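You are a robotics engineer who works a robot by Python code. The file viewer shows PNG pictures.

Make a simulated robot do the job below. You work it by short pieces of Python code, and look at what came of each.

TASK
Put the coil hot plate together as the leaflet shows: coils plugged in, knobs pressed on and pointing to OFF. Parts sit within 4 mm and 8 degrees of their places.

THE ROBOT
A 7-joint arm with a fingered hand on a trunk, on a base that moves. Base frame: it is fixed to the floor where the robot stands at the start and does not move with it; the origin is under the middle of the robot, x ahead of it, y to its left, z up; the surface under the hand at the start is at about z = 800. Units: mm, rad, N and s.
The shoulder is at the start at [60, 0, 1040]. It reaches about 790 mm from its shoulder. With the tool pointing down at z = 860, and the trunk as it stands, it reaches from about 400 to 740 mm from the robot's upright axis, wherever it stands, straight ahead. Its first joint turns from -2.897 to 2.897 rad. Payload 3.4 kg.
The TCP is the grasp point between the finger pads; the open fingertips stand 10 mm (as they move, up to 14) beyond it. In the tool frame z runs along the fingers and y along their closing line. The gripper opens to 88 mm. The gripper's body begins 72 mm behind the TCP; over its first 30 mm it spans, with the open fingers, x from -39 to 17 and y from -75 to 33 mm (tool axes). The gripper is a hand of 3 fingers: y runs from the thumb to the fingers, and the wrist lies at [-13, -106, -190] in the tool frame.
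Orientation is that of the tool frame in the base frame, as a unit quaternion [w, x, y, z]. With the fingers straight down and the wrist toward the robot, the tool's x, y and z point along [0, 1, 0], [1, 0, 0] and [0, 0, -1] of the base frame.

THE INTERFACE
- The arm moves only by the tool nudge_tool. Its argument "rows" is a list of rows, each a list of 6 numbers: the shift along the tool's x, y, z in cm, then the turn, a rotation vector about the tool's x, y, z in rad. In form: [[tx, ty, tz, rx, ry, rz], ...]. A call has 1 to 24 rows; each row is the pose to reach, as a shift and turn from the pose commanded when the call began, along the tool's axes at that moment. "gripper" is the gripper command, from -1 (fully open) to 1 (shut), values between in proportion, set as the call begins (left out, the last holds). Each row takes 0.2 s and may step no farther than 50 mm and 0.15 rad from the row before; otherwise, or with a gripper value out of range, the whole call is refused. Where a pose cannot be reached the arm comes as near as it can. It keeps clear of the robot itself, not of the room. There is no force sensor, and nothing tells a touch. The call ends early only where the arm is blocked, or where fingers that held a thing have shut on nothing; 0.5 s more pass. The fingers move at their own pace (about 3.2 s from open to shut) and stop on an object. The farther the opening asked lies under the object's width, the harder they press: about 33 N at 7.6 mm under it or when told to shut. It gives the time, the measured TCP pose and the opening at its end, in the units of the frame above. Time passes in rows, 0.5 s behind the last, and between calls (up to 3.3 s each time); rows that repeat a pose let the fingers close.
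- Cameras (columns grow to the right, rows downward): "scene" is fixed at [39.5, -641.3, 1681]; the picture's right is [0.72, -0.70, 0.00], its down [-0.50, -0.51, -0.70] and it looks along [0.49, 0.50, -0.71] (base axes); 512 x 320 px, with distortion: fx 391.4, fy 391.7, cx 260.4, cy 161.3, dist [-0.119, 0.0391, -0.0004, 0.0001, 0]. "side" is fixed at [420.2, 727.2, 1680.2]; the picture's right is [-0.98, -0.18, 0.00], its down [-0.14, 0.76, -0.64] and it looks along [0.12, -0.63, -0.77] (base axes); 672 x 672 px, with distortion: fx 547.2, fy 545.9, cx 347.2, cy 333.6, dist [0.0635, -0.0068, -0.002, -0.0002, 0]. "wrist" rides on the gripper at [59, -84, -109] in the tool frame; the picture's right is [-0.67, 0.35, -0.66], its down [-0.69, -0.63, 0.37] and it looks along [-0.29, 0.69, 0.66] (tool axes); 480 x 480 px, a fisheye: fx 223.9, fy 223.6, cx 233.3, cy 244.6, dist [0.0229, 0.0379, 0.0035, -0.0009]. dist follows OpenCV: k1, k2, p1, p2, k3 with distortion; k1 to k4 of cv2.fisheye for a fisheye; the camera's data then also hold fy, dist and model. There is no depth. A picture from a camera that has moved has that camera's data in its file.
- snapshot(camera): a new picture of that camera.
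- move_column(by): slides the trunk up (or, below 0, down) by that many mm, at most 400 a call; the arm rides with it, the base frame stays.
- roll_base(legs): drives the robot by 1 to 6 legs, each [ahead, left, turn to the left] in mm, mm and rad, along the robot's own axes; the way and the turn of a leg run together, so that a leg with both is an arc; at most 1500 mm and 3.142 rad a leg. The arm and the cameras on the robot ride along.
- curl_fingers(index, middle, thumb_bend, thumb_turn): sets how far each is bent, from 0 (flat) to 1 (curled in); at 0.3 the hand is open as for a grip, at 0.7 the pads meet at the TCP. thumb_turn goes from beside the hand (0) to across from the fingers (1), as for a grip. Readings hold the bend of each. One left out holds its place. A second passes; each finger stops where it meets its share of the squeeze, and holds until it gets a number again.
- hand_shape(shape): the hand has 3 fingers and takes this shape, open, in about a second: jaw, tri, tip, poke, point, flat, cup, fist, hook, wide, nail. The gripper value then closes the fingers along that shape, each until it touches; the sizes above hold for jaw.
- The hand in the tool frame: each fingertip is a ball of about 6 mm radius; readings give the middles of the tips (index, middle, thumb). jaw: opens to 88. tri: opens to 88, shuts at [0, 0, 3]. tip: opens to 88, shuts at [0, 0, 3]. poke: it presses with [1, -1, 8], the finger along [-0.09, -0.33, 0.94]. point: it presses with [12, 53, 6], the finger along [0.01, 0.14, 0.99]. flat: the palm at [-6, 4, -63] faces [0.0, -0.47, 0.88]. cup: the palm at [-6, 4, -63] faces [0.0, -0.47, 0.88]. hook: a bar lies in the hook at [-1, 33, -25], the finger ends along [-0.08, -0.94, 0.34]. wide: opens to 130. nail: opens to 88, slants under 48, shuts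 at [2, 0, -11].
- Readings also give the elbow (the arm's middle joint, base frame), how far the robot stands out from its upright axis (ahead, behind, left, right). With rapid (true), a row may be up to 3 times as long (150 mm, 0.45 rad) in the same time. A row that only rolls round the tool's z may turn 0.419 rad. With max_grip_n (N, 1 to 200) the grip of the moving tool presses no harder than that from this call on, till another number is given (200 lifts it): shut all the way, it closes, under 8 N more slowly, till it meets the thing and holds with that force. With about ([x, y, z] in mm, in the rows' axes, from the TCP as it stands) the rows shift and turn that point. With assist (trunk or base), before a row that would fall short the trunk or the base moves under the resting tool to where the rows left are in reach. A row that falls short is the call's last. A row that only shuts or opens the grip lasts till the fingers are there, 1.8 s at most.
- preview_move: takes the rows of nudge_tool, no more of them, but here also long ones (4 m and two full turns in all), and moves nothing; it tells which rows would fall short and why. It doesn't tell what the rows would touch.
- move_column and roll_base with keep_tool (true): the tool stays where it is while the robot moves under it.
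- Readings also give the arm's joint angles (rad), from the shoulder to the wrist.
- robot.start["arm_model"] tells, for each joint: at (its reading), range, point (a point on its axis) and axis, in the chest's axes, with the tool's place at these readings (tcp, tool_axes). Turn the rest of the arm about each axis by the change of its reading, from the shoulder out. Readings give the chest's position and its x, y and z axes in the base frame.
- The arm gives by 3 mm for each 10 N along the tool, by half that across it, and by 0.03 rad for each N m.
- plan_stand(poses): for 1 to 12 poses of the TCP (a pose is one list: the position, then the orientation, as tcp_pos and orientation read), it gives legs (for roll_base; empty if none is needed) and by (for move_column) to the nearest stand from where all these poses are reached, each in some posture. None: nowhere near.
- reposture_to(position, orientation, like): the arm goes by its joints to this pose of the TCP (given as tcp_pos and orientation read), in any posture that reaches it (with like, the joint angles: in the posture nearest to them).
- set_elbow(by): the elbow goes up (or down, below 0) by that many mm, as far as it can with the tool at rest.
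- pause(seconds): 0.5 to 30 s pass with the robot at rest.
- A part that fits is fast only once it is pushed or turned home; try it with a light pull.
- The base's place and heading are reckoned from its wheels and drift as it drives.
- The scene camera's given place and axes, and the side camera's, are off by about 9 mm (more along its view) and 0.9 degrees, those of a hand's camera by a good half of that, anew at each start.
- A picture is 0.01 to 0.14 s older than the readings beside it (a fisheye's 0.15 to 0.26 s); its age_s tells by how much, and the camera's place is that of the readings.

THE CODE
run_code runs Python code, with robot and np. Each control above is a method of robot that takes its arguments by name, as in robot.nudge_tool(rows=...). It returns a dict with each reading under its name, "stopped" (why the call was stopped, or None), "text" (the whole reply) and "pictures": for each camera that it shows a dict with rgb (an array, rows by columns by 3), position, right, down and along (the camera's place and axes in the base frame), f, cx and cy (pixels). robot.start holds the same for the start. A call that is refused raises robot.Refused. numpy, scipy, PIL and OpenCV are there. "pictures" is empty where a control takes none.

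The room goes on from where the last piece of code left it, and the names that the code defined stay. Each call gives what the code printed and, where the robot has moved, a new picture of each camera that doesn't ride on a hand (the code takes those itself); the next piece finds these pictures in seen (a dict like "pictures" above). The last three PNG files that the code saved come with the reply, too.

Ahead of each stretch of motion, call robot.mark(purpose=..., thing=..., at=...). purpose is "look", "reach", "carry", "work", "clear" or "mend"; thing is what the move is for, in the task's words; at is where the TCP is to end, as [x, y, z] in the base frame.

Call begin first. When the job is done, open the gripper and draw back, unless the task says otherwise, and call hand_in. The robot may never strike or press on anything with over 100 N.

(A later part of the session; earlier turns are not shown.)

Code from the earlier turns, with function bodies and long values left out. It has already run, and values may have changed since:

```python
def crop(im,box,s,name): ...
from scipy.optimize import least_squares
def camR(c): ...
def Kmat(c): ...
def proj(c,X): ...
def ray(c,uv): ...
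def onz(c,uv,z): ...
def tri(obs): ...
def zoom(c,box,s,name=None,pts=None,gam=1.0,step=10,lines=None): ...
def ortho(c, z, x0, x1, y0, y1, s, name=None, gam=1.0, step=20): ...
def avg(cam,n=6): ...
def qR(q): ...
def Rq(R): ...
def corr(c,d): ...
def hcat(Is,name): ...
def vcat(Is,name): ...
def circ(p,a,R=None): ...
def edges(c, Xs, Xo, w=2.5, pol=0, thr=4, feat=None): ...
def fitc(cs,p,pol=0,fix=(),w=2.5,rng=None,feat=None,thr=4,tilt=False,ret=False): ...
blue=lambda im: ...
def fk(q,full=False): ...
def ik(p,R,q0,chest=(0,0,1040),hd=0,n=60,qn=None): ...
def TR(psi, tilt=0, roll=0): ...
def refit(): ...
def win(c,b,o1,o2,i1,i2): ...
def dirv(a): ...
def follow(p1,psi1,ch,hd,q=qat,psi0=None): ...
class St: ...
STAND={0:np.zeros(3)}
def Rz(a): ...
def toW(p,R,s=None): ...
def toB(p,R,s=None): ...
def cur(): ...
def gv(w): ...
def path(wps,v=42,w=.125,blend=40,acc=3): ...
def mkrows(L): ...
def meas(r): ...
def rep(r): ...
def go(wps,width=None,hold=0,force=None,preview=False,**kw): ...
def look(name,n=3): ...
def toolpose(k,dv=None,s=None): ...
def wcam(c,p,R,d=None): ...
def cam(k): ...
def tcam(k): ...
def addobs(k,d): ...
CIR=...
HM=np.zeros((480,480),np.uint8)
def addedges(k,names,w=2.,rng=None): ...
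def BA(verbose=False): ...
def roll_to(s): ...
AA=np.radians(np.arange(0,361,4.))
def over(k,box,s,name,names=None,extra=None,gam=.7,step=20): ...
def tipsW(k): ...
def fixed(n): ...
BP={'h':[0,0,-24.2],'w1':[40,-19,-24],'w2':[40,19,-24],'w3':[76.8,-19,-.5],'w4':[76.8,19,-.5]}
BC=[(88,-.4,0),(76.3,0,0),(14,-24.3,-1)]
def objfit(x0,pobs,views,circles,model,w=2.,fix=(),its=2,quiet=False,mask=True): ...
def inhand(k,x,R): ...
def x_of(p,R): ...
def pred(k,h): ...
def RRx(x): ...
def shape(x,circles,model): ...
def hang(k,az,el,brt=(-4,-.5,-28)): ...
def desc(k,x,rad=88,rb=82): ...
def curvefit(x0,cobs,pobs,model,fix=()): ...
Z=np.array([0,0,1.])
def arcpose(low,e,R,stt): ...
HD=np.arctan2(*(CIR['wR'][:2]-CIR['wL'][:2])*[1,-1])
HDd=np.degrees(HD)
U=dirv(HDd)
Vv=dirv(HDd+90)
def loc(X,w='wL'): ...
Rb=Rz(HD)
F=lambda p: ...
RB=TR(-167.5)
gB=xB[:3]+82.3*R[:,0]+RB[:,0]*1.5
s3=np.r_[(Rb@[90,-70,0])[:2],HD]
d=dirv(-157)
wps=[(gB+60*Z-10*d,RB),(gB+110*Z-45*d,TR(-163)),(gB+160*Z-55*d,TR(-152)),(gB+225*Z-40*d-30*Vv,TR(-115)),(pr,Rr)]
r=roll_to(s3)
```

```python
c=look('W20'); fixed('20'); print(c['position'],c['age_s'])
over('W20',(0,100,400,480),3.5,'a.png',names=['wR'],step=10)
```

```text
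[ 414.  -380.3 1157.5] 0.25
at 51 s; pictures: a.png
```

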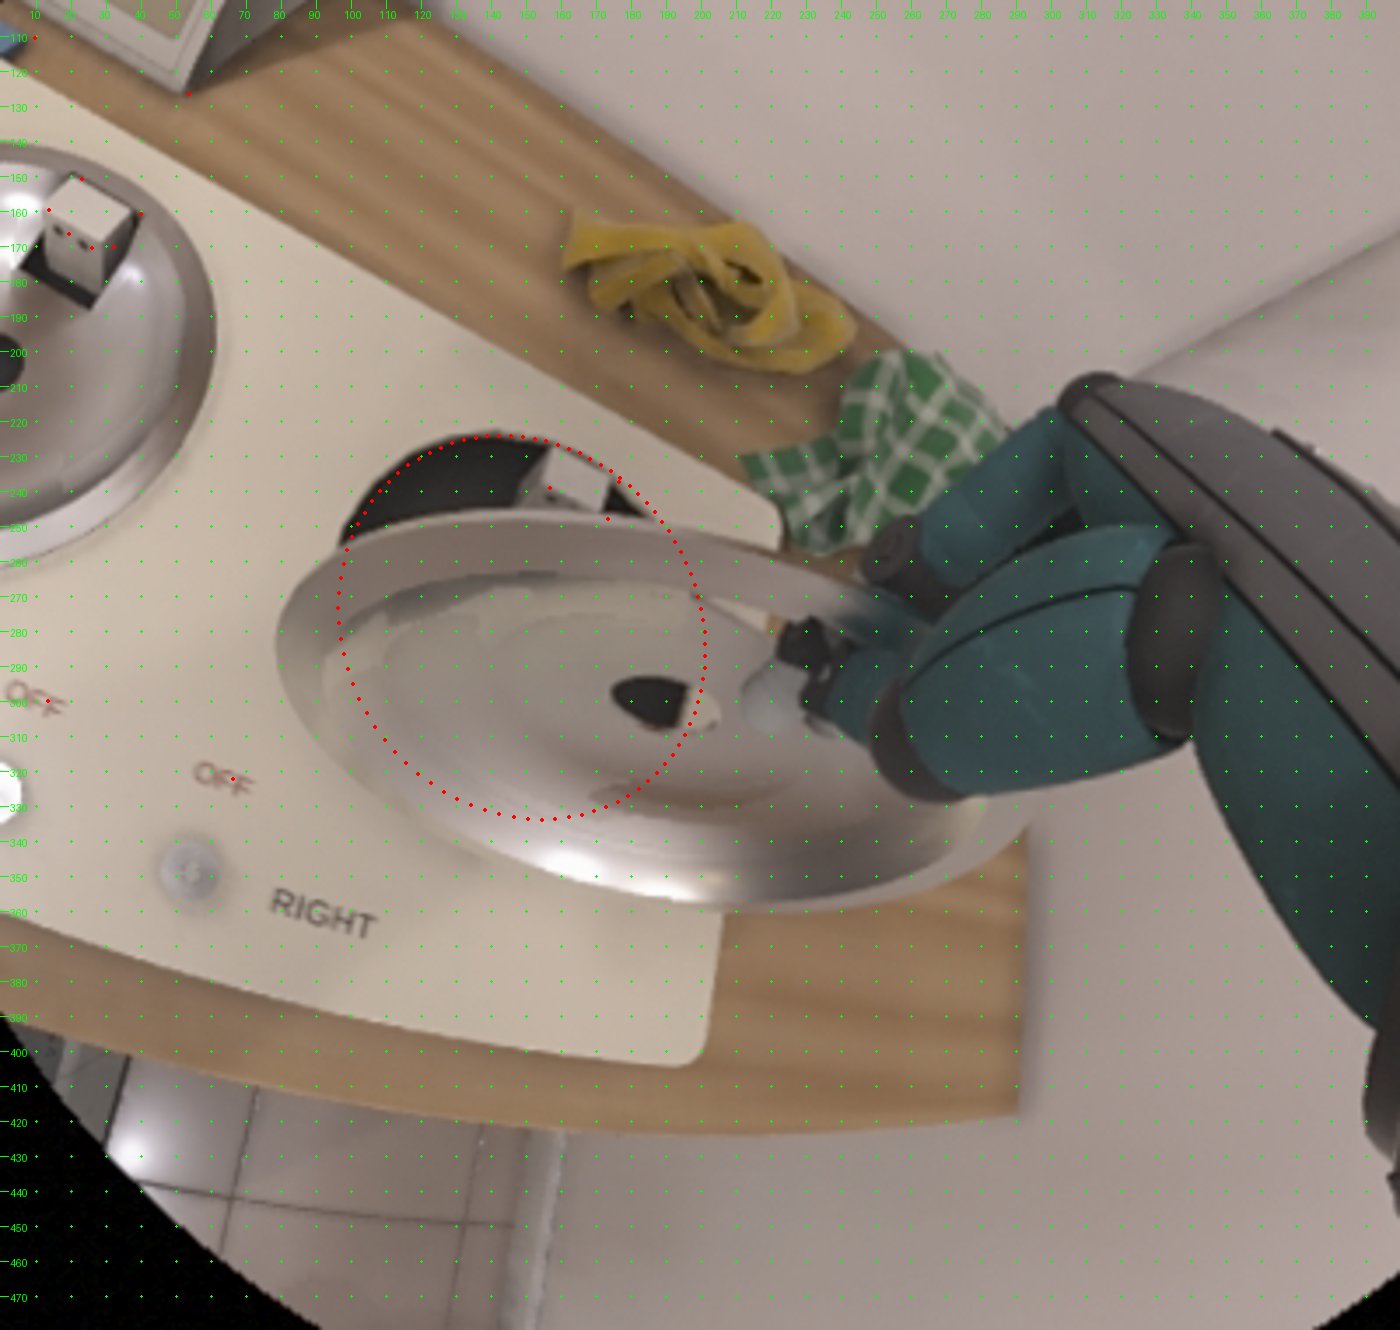

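```python
c=cam('W20')
hcat([zoom(c,(0,140,50,195),12,None,step=5),zoom(c,(140,215,185,255),12,None,step=5),zoom(c,(0,285,80,365),8,None,step=5,gam=1.3)],'a.png')
x20=curvefit(hang('W20',HDd,76,(-1,1,-31)),[('W20',(88,0),[(78,284),(110,332),(170,355),(220,360),(260,355),(100,257),(180,250)]),('W20',(76.3,0),[(92,289),(160,263)])],[('W20','h',(189.7,300.8))],BP,fix=(5,))
x20,R20=objfit(x20,[],['W20'],BC,BP,fix=(5,)); desc('W20',x20); h20=inhand('W20',x20,R20)
```

```text
curvefit [ 444.3 -461.7  998. ] [-17.2 -76.5  -8.3] [ 0.1  0.6  0.5 -0.9  0.5  0.2 -0.9  0.3  0.3 -0.4 -0.5]
pos [ 445.  -461.6  995.1] tilt/yaw deg [-18.26 -76.44  -8.25] med 0.11 68 pts []
strip in tool [  5.   -0.9 -26.3] strip [ 462.4 -458.1 1075.2] low [ 428.6 -459.5  908.7] opp [ 426.3 -465.3  909.2] tilt 78.6 uphill az -13.4 yaw -8.3
at 51 s; pictures: a.png
```

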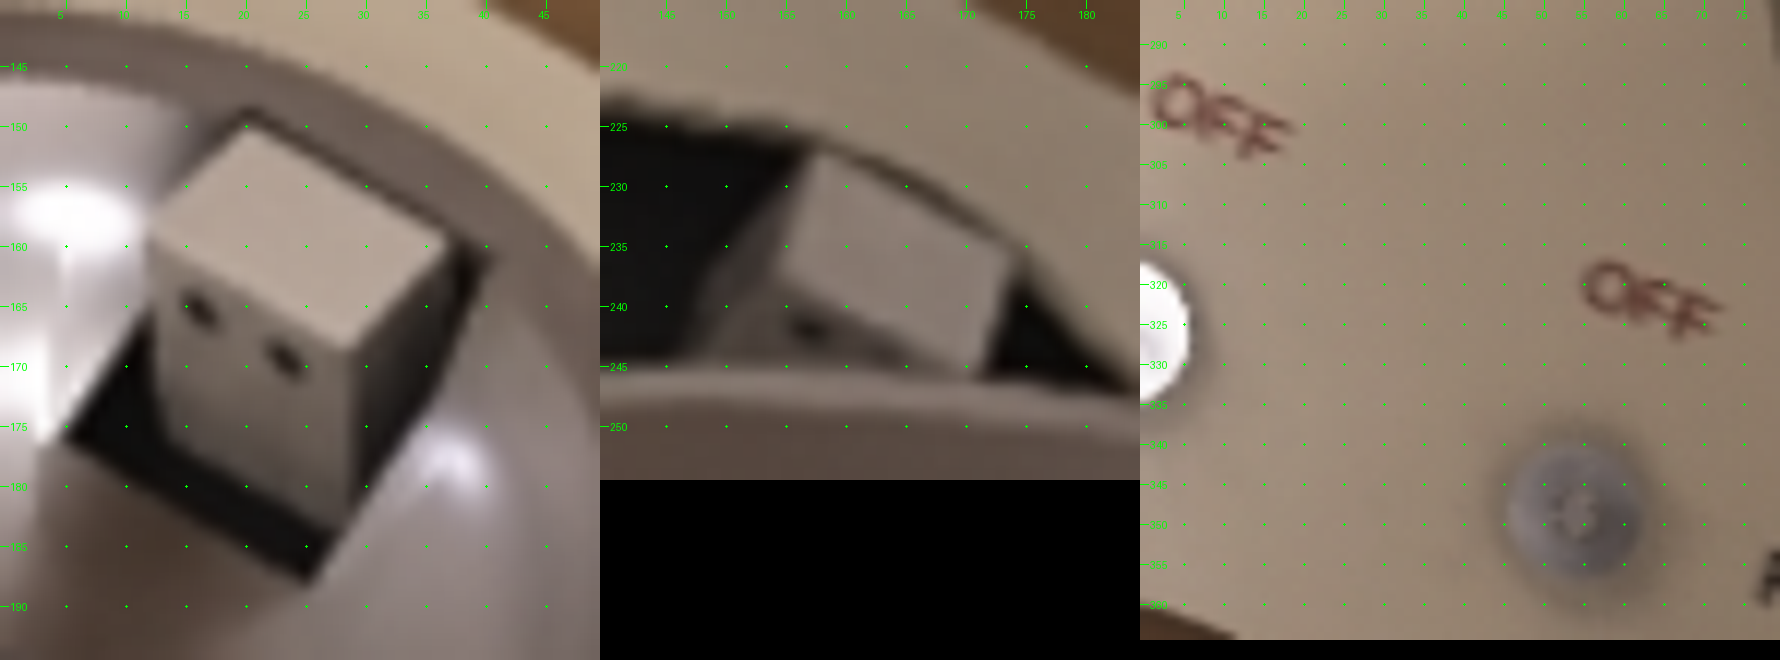

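```python
addobs('W20',{'sL1':(11,158.9),'sL2':(28.7,168.9),'sL3':(37.2,159.6),'sL4':(20.3,149.8),'hL1':(16.1,165.3),'hL2':(23.2,169.4),'sR1':(153.6,237.1),'sR3':(174,235.7),'hR1':(156.8,241.9),'offL':(9.7,299),'offR':(63.2,321.9)})
BA()
x20=pred('W20',h20); desc('W20',x20)
Rq2=TR(HDd-16); stt=np.array([1,0,-27.5]); lowR=CIR['wR'][:3]-95*U
wps=[arcpose(lowR,78.6,Rq2,stt)]+[arcpose(lowR,e,Rq2,stt+[0,0,-4*(78-e)/43]) for e in range(75,34,-5)]
r=go(wps,v=20,blend=2,acc=3)
look('W21'); fixed('21')
x=hang('W21',HDd,36,(0,0,-32))
over('W21',(0,180,400,480),3.5,'a.png',extra=shape(x,BC,BP),names=['wR'])
```

```text
side [-2.9566  1.0045 -1.949  -0.0076  0.001  -0.0023]
scene [ 0.5171 -3.0851  7.1315  0.0102  0.0006 -0.004 ]
wrist [ 1.6077 -4.5028  4.8643  0.002  -0.0047  0.0025]
W12 [-0.0938  0.4319 -1.3025  0.0006 -0.0008 -0.0009] res [0.1, 0.1, 0.1, 0.1, 0.1, 0.2, 0.3, 0.1, 0.1, 0.2, 0.1]
W13 [-0.48    0.0789 -1.8798  0.      0.0004 -0.002 ] res [0.2, 0.1, 0.1, 0.3, 0.2]
W15 [-1.3024 -0.1501 -1.0112 -0.0019  0.0031  0.0042] res [0.4, 0.2, 0.3]
W16 [-0.5559 -0.4012 -1.6446 -0.0009  0.0012 -0.0018] res []
W19 [-0.7981  0.5686 -0.6154  0.0008 -0.0023 -0.0027] res [0.5, 0.7, 0.1]
W20 [-0.0554  0.3479 -0.8422  0.0005 -0.0014 -0.0004] res [0.2, 0.3, 0.1, 0.1, 0.2, 0.1, 0.0, 0.2, 0.0, 0.1, 0.0]
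{0: [0.0, 0.0, 0.0], 1: [100.6505, 56.5314, -0.1435], 2: [164.8484, 500.5752, -0.1529], 102: [163.1123, 493.1523, -0.1515], 101: [100.3283, 56.2032, -0.1441], 3: [79.7575, -84.7947, -0.1475]}
{'bA': [552.7, 395.5, 835.1, 88.0], 'bB': [733.5, 370.0, 835.1, 87.9], 'bAi': [552.8, 395.7, 835.3, 76.2], 'bBi': [733.3, 370.1, 835.4, 76.3], 'wL': [560.7, -242.4, 871.2, 79.9], 'wR': [527.2, -473.6, 871.2, 79.9], 'rA': [518.8, 198.4, 818.3, 93.9], 'rB': [708.3, 170.8, 818.3, 93.9], 'bC': [679.0, 360.4, 835.6, 88.0]}
strip in tool [  5.   -0.9 -26.3] strip [ 461.8 -461.7 1074.4] low [ 428.2 -462.9  907.8] opp [ 425.9 -468.7  908.3] tilt 78.7 uphill az -13.6 yaw -8.5
t 54.0 stop None cmdW [ 570.6 -480.9  938.5] meas-cmd [-0.1  1.1 -1.8] [-0.    -0.003 -0.002] w 0.0 tips [[3.7, -7.9, -1.4], [-9.7, 1.7, 1.4], [-2.4, 7.5, -2.6]] q [0.321, 0.723, -0.534, 1.339, 0.934, 0.703, -0.956] chest [83.8, -89.5, 1040.7]
at 54 s; pictures: scene, side, a.png
```

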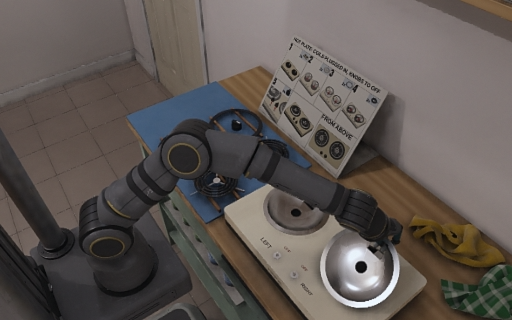

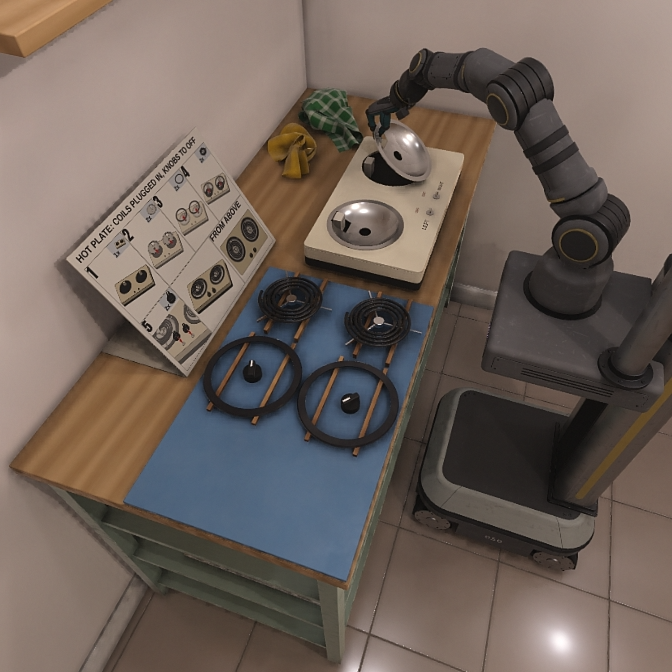

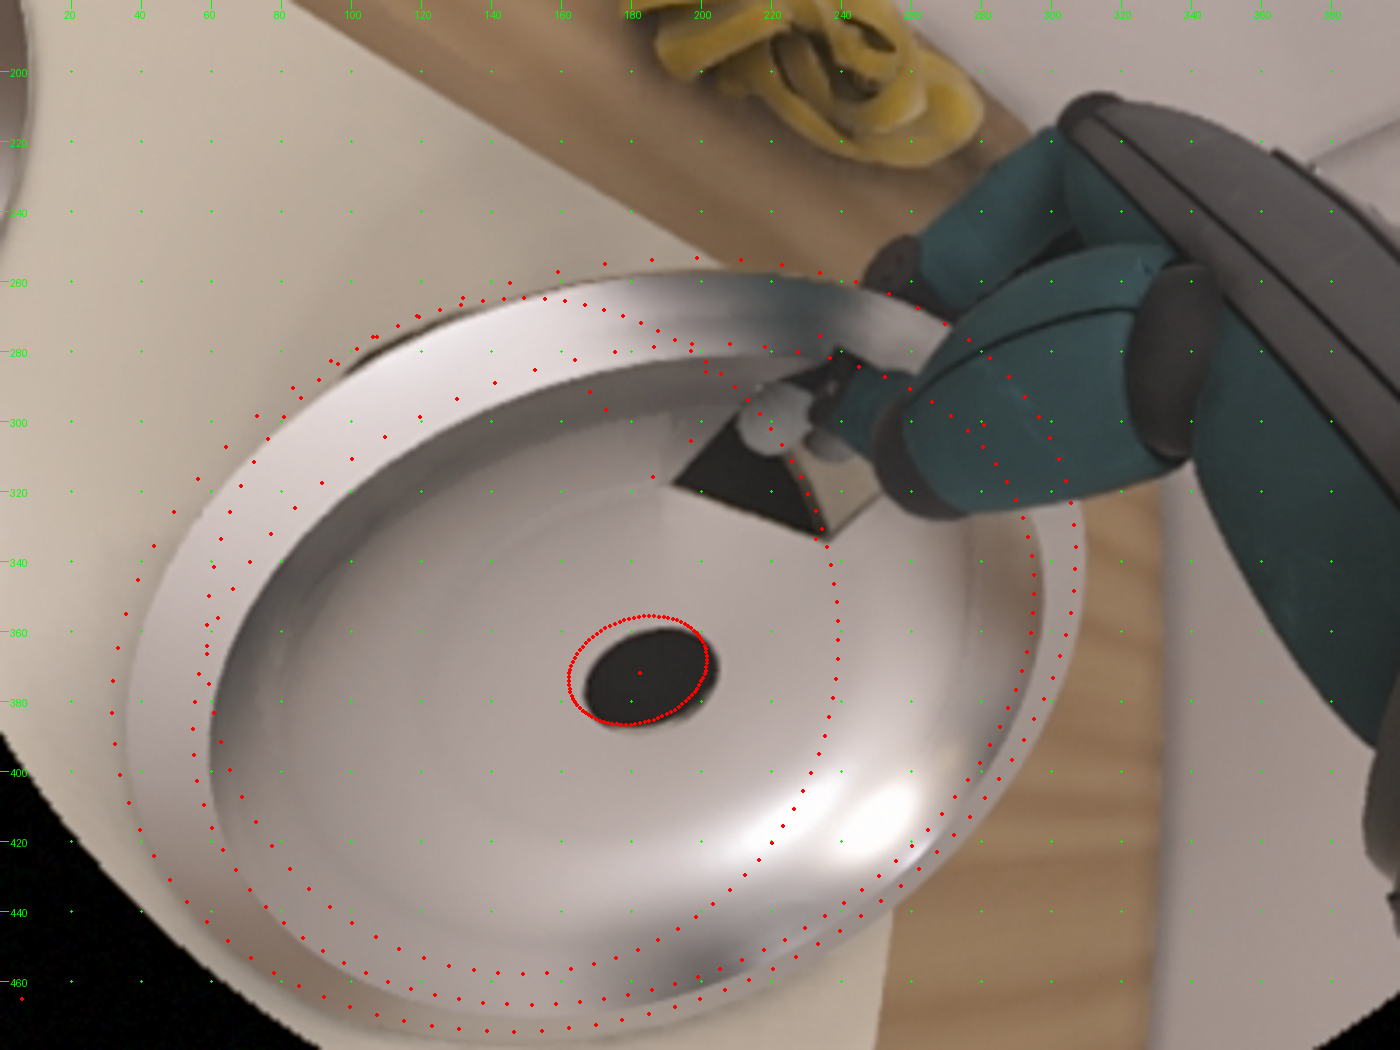

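```python
x,R=objfit(x,[('W21','h',(185.7,373.3)),('W21','w1',(236.5,334.5)),('W21','w2',(191,317.7)),('W21','w4',(238.5,278.5))],['W21','C21'],BC,BP); desc('W21',x)
print(loc(x[:3]+np.array(list(BP.values())+[[-88,0,0]])@R.T,'wR'))
p,Rt=toolpose('W21'); stt=(x[:3]+R@[82,0,0]-p)@Rt
wps=[arcpose(CIR['wR'][:3]-d_*U,e,Rq2,stt) for d_,e in [(91,31),(89.5,25),(88.3,20),(88,16.8)]]
r=go(wps,v=14,blend=2,acc=2)
look('W22'); fixed('22')
x,R=objfit(hang('W22',HDd,16.6,stt),[],['W22','C22'],BC,BP,w=5,its=4,fix=(5,)); desc('W22',x)
print(loc(x[:3]+np.array(list(BP.values())+[[-88,0,0]])@R.T,'wR')); print(loc(tipsW('W22'),'wR'))
over('W22',(0,180,400,480),3.5,'a.png',extra=shape(x,BC,BP),names=['wL'])
```

```text
pos [ 503.3 -474.   923.7] tilt/yaw deg [ -4.82 -34.93  -8.2 ] med 0.61 377 pts [ 0.4  1.5 -0.4  1.4 -0.9  1.2  0.1 -0. ]
strip in tool [ -2.9   0.3 -32.5] strip [ 569.6 -483.6  971. ] low [ 432.8 -463.7  872.1] opp [ 432.2 -463.7  872.9] tilt 35.3 uphill az -7.9 yaw -8.2
[[ -9.6  -3.7  32.7]
 [ 23.  -22.7  55.9]
 [ 22.9  15.3  56.1]
 [ 39.5 -22.8  96.4]
 [ 39.4  15.2  96.5]
 [-95.4  -3.8   1.7]]
t 55.8 stop None cmdW [ 602.1 -481.5  889.1] meas-cmd [-1.8  0.5 -1.3] [-0.004 -0.001  0.001] w 0.0 tips [[3.7, -7.9, -1.4], [-9.9, 1.5, 2.2], [-2.2, 8.1, -3.3]] q [0.342, 0.881, -0.475, 1.225, 0.972, 0.637, -0.942] chest [83.9, -89.5, 1040.7]
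pos [ 523.2 -473.5  902.6] tilt/yaw deg [ -0.14 -17.1   -8.25] med 0.46 309 pts []
strip in tool [ -3.9   0.3 -37.4] strip [ 600.8 -485.2  926.5] low [ 439.4 -473.1  875.8] opp [ 440.  -460.9  877. ] tilt 17.1 uphill az -0.5 yaw -8.3
[[  3.1   0.5   8.3]
 [ 41.4 -18.7  19.4]
 [ 41.2  19.3  20.9]
 [ 69.8 -19.9  52.5]
 [ 69.5  18.1  54. ]
 [-88.1   0.1   5.8]]
[[68.7  8.6 19.3]
 [74.  -7.  15.7]
 [82.5 -1.5 21.2]]
at 56 s; pictures: scene, side, a.png
```

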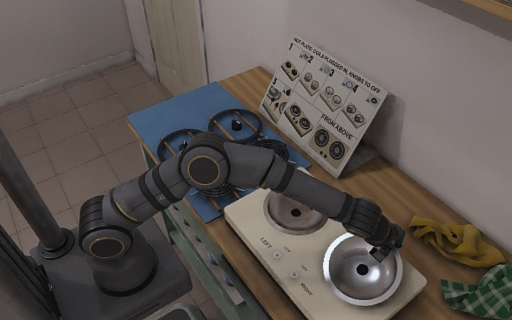

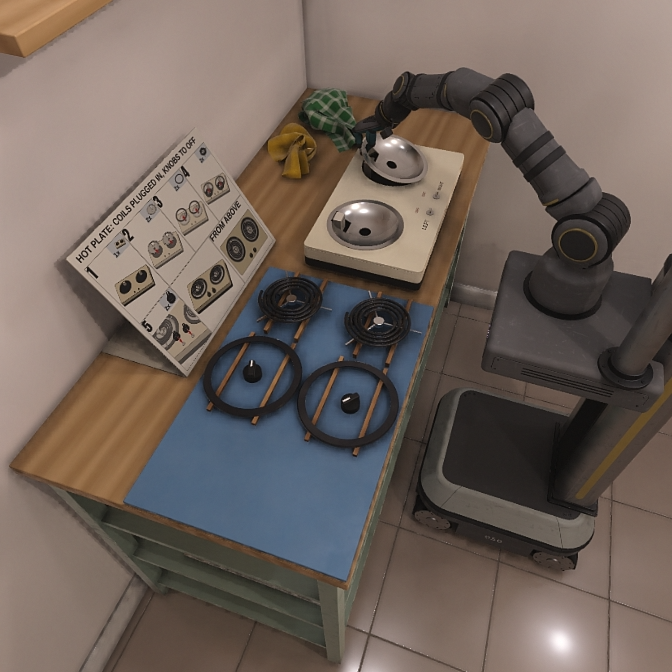

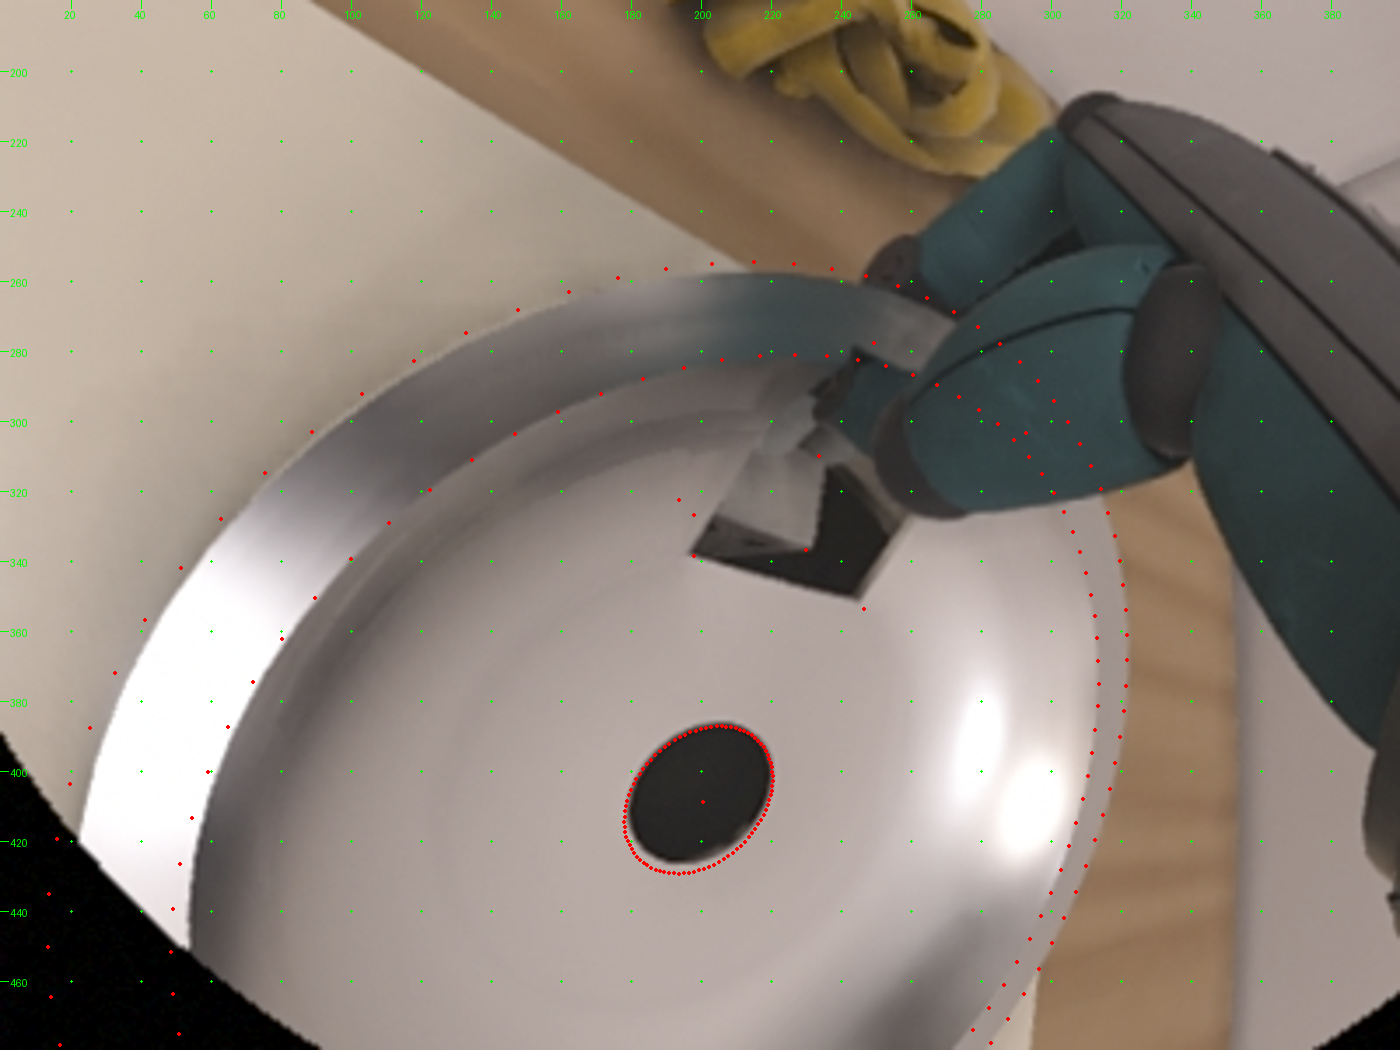

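```python
p,R_=cur()
r=go([(p+4*U-2.5*Z-1*Vv,TR(HDd-8))],width=36,v=.8,w=.03,acc=1)
look('W23'); fixed('23')
x,R=objfit(np.r_[CIR['wR'][:3]+2.4*Z,0,0,HD],[],['W23','C23'],BC,BP,w=4,its=3,fix=(5,)); print(loc(x[:3],'wR'))
over('W23',(0,180,400,480),3,'a.png',extra=shape(x,BC,BP),names=['wL'])
c=cam('W15'); cs=[cam(k) for k in ('W15','W12','W19','S','W7')]
ex=np.vstack([circ([*CIR[n][:2],z,rr],AA) for n in('rA','rB') for z,rr in[(820.3,93.3),(815.8,93.3),(820.3,78.7)]])
zoom(c,(0,30,280,250),5,'b.png',gam=.5,pts=proj(c,ex),step=20)
```

```text
t 57.8 stop None cmdW [ 605.9 -483.1  886.6] meas-cmd [-2.5  1.   0.2] [-0.004 -0.001  0.002] w 36.2 tips [[4.6, 24.6, 3.9], [-9.5, 23.9, 2.8], [0.7, -24.8, 2.1]] q [0.415, 0.92, -0.415, 1.136, 0.976, 0.723, -1.073] chest [83.9, -89.5, 1040.7]
pos [ 524.9 -474.4  875. ] tilt/yaw deg [-0.01 -0.23 -8.25] med 0.16 243 pts []
[-2.1 -1.1  3.8]
at 58 s; pictures: scene, side, a.png, b.png
```

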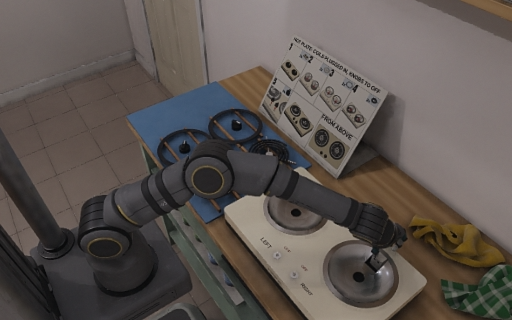

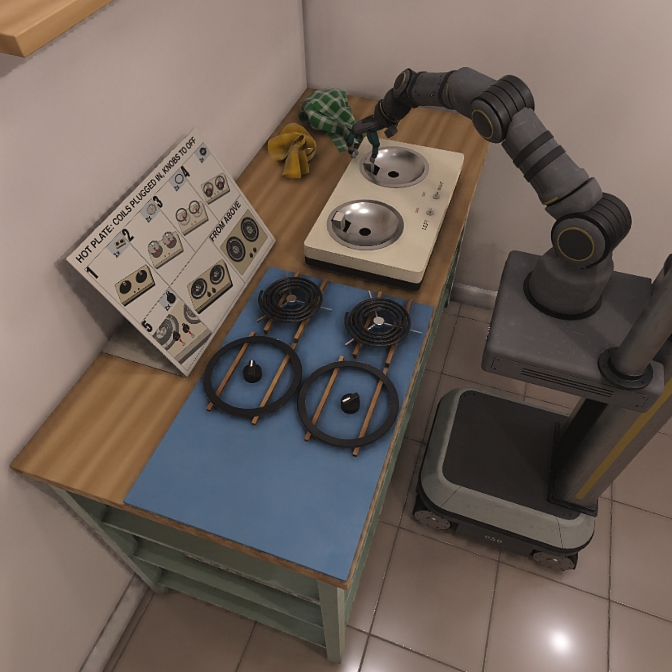

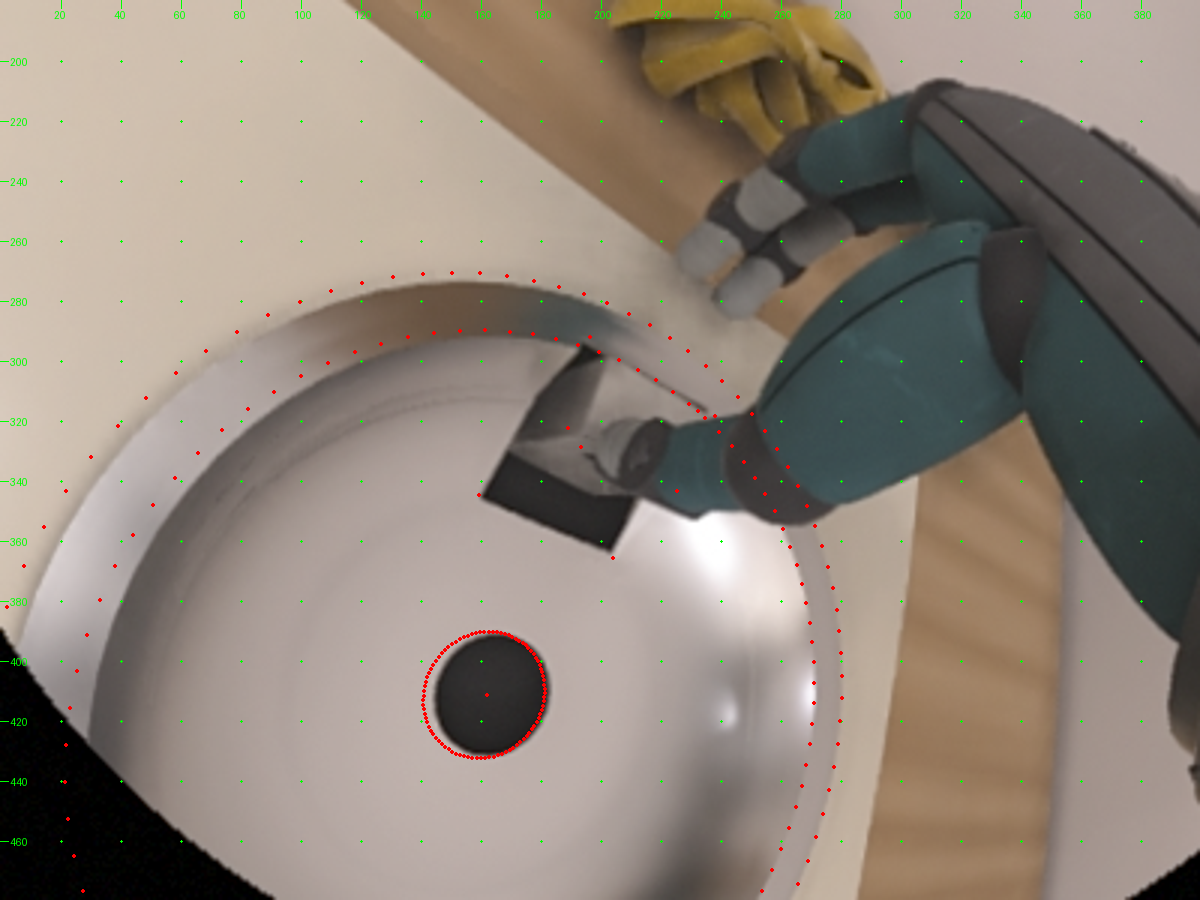

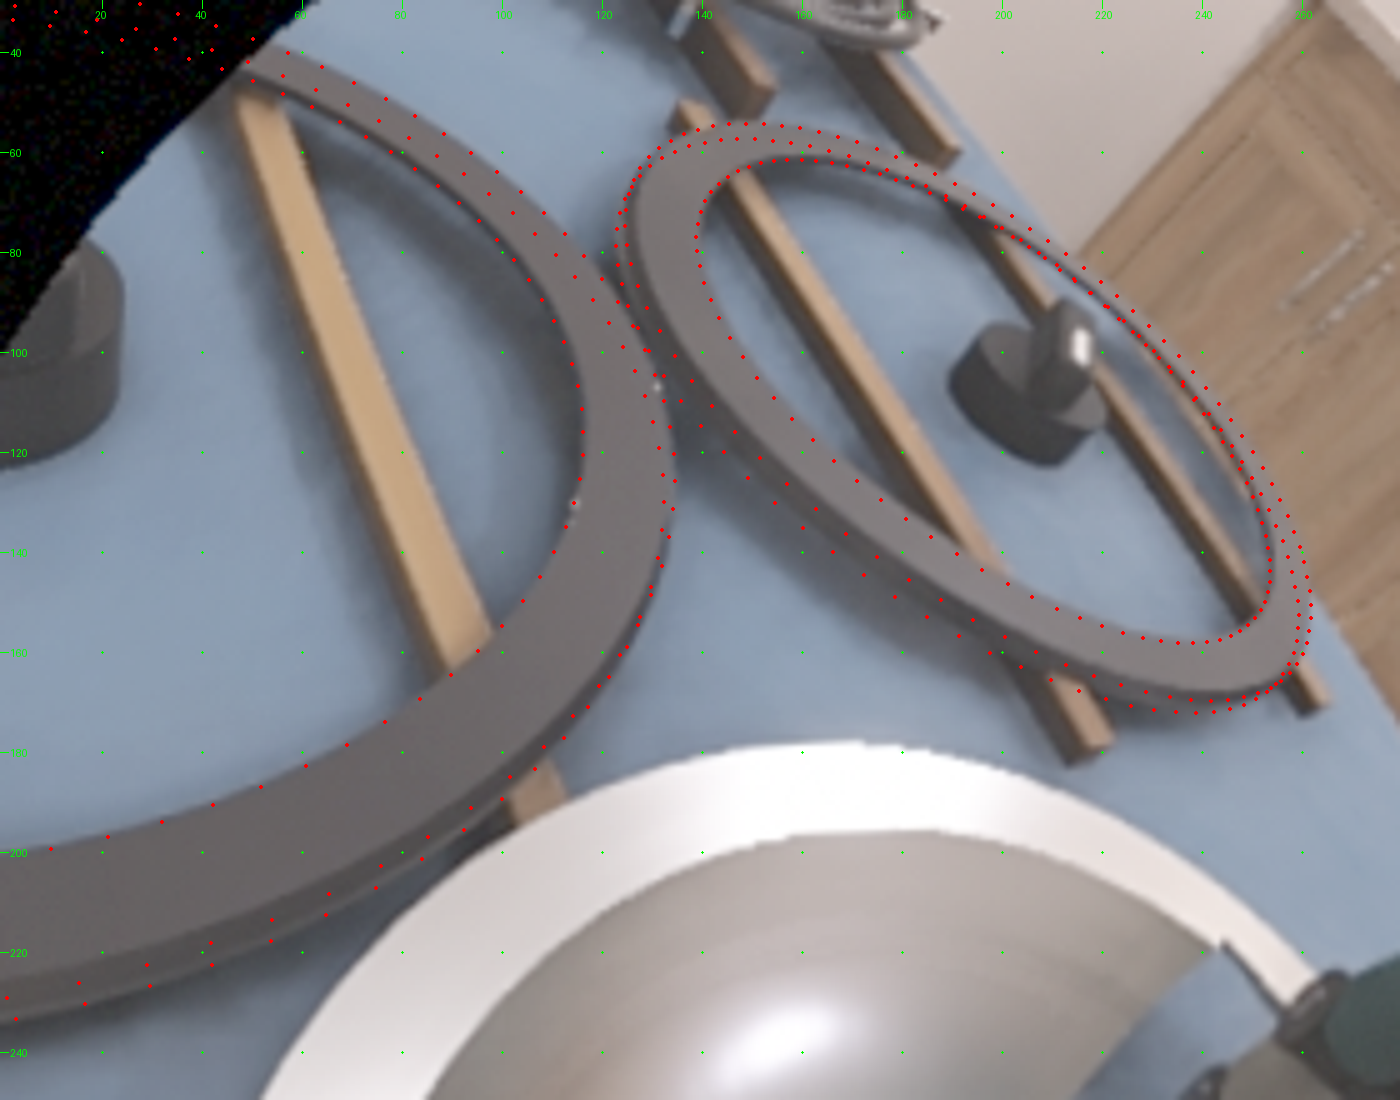

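```python
psiA=HDd+25; Rg=TR(psiA); gR=CIR['rA'][:3]-86.3*dirv(psiA)+Rg[:,0]*1; gR[2]=822
robot.mark(purpose='reach',thing='trim ring',at=F(gR))
p,R_=cur()
wps=[(p+55*Z+10*Vv-10*U,R_),(np.r_[(Rb@[500,-60,0])[:2],945],TR(HDd+5)),(gR+75*Z-30*Vv,Rg),(gR+28*Z,Rg)]
go(wps,preview=True)
r=go(wps,v=45,blend=30)
look('W24'); fixed('24')
RC=[(79,0,-1),(93.7,-2.8,1)]
over('W24',(0,100,400,480),3.5,'a.png',extra=shape(np.r_[CIR['rA'][:2],820.3,0,0,0],RC,{}),names=['rB'])
for w in('wL','wR'):
    x,R=objfit(np.r_[CIR[w][:3]+2.4*Z,0,0,HD],[],['S24','C24'],BC[:2],BP,fix=(3,4,5)); print(loc(x[:3],w))
```

```text
20 every row is in reach
fingertips at the last pose, as now bent (base frame): [[461.0, 181.0, 843.0], [465.0, 168.0, 844.0], [416.0, 162.0, 845.0]]
t 62.8 stop None cmdW [435.8 174.5 850. ] meas-cmd [-0.  -1.4 -3. ] [-0.004 -0.003 -0.003] w 34.6 tips [[5.2, 23.7, 3.0], [-9.5, 23.9, 2.8], [-0.2, -23.9, 3.7]] q [1.211, -0.473, 2.159, 2.297, -0.014, 0.037, 0.688] chest [83.5, -87.9, 1040.0]
pos [ 560.8 -241.1  873.2] tilt/yaw deg [ 0.    0.   -8.25] med 0.19 339 pts []
[-0.1  1.3  2. ]
pos [ 526.  -473.7  872.6] tilt/yaw deg [ 0.    0.   -8.25] med 0.2 324 pts []
[-1.1 -0.2  1.4]
at 63 s; pictures: scene, side, a.png
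```

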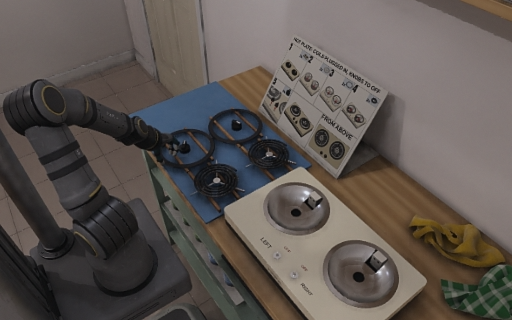

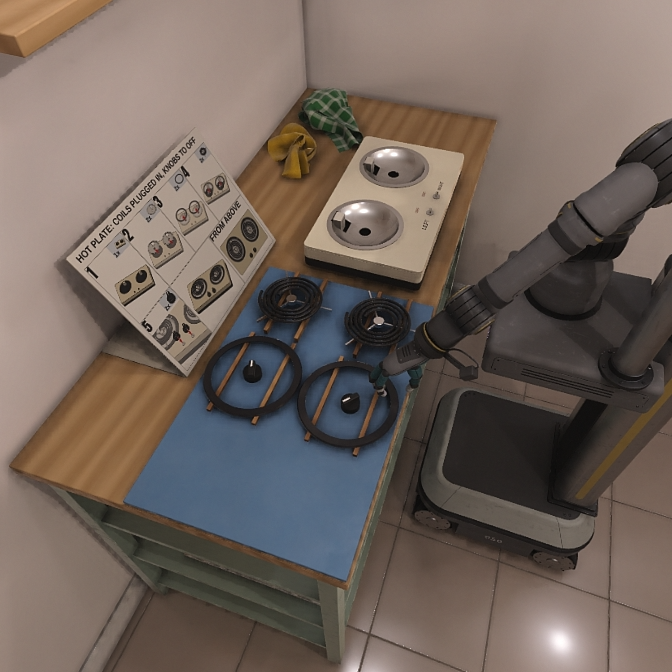

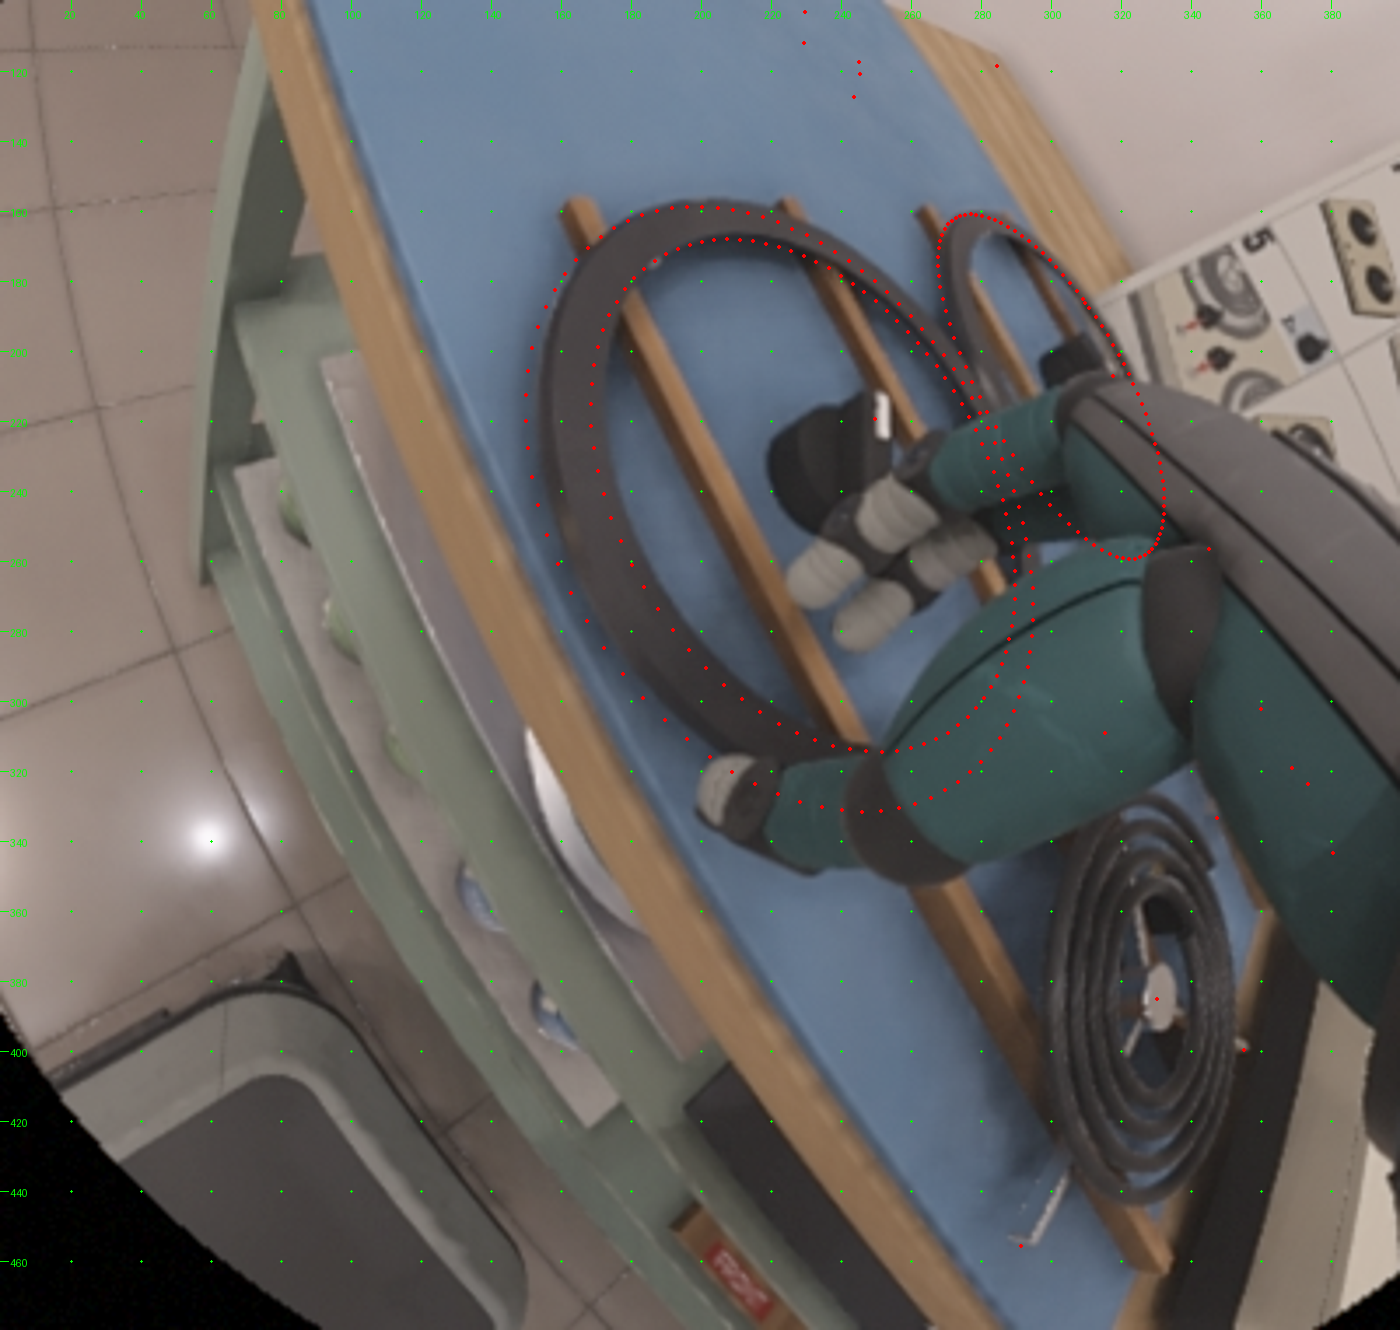

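```python
look('W24')
addobs('W24',{'kA':(251.7,218.2),'medA':(331.4,384.5),'spA0':(293.5,455)})
BA()
def ringfit(x0,views,fix=(5,),w=3,its=3,bright=1,quiet=False,useinner=True):
    # silhouette edges of the trim ring, origin at its top face
    x=np.array(x0,float); free=[i for i in range(6) if i not in fix]; a=np.radians(np.arange(0,360,3.))
    cs={k:cam(k) for k in views}
    for it in range(its):
        E=[]; R=RRx(x)
        for k,c in cs.items():
            cl=R.T@(c['position']-x[:3])
            for opts,sg in ([([(92.2,0),(94,-2),(94,-4.5)],1)]+([([(79,0),(79,-2.2)],-1)] if useinner else [])):
                rad=cl[0]*np.cos(a)+cl[1]*np.sin(a)
                sc=np.array([sg*(r_+(rad-r_)*(-z)/(cl[2]-z)) for r_,z in opts]); j=sc.argmax(0); o=np.array(opts)[j]
                Xm=np.c_[o[:,0]*np.cos(a),o[:,0]*np.sin(a),o[:,1]]; Xo=Xm+np.c_[np.cos(a),np.sin(a),0*a]
                e,nn,ok=edges(c,x[:3]+Xm@R.T,x[:3]+Xo@R.T,w if it==0 else min(w,2),sg,4)
                if c['model']=='fisheye':
                    ee=np.clip(e.round().astype(int),0,479); ok&=(np.hypot(e[:,0]-233,e[:,1]-244)<262)&(HM[ee[:,1],ee[:,0]]==0)
                if ok.sum(): E.append((k,Xm[ok],e[ok],nn[ok],sg))
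        def f(y):
            q=x.copy(); q[free]=y[:len(free)]; R=RRx(q); b=dict(zip(cs,y[len(free):]))
            return np.concatenate([y[len(free):]*1.0]+[((proj(cs[k],q[:3]+Xm@R.T)-e)*nn).sum(1)+sg*b[k] for k,Xm,e,nn,sg in E])
        s=least_squares(f,np.r_[x[free],np.zeros(len(cs))],loss='cauchy',f_scale=.5,x_scale='jac'); x[free]=s.x[:len(free)]
    if not quiet: print('ring',x[:3].round(1),np.degrees(x[3:5]).round(2),'med',np.median(abs(s.fun)).round(2),len(s.fun),'bias',s.x[len(free):].round(2))
    return x
x=ringfit(np.r_[CIR['rA'][:2],820.3,0,0,0],['S','C','W0','W15','W12'],fix=(3,4,5))
x=ringfit(np.r_[CIR['rB'][:2],820.3,0,0,0],['S','C','W0','W15'],fix=(3,4,5))
xr=ringfit(np.r_[CIR['rA'][:2],820.3,0,0,0],['W24'],fix=(3,4,5))
print(((tipsW('W24')-xr[:3])@Rz(np.radians(psiA))).round(1))
RC=[(79,0,-1),(94,-2,1)]
over('W24',(130,130,370,400),5,'a.png',extra=shape(xr,RC,{}),names=['rB'],gam=.55)
```

```text
side [-3.0252  0.9735 -1.6525 -0.0076  0.0011 -0.0023]
scene [ 0.2069 -3.2609  7.7696  0.0101  0.0006 -0.004 ]
wrist [ 1.5866 -4.5267  4.8753  0.0019 -0.0045  0.0026]
W13 [-0.4802  0.0789 -1.8314  0.      0.0004 -0.002 ] res [0.2, 0.1, 0.1, 0.3, 0.2]
W15 [-1.3097 -0.1683 -0.9147 -0.0021  0.0034  0.0043] res [0.5, 0.3, 0.3]
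W16 [-0.561  -0.411  -1.5726 -0.0008  0.0012 -0.0018] res []
W19 [-0.7857  0.598  -0.5957  0.0009 -0.0024 -0.0028] res [0.6, 0.7, 0.1]
W20 [ 0.0424  0.1247 -0.8362  0.0002 -0.0016 -0.0012] res [0.2, 0.3, 0.1, 0.1, 0.2, 0.2, 0.0, 0.2, 0.0, 0.1, 0.0]
W24 [-0.1    -0.3316 -1.495  -0.0016 -0.001  -0.0009] res [0.1, 0.1, 0.1]
{0: [0.0, 0.0, 0.0], 1: [100.534, 56.6955, -0.1436], 2: [164.6868, 500.5722, -0.1529], 102: [162.9289, 493.1003, -0.1514], 101: [100.2982, 56.089, -0.1441], 3: [79.1858, -84.4697, -0.1464]}
{'bA': [552.6, 395.5, 835.2, 88.0], 'bB': [733.4, 369.9, 835.2, 87.9], 'bAi': [552.7, 395.7, 835.5, 76.2], 'bBi': [733.1, 370.1, 835.5, 76.2], 'wL': [560.6, -242.1, 871.4, 79.8], 'wR': [527.0, -473.1, 871.4, 79.8], 'rA': [518.7, 198.4, 818.5, 93.9], 'rB': [708.1, 170.9, 818.5, 93.8], 'bC': [678.9, 360.4, 835.7, 88.0]}
ring [518.7 198.7 822. ] [0. 0.] med 0.26 880 bias [ 0.    0.03 -0.02  0.13  0.26]
ring [708.2 171.  821.7] [0. 0.] med 0.3 671 bias [-0.01  0.1   0.01 -0.09]
ring [520.4 198.4 821.1] [0. 0.] med 0.23 91 bias [0.13]
[[ -65.     7.4   24.4]
 [ -64.8   -7.3   24.6]
 [-112.6    1.9   23.7]]
at 63 s; pictures: a.png
```

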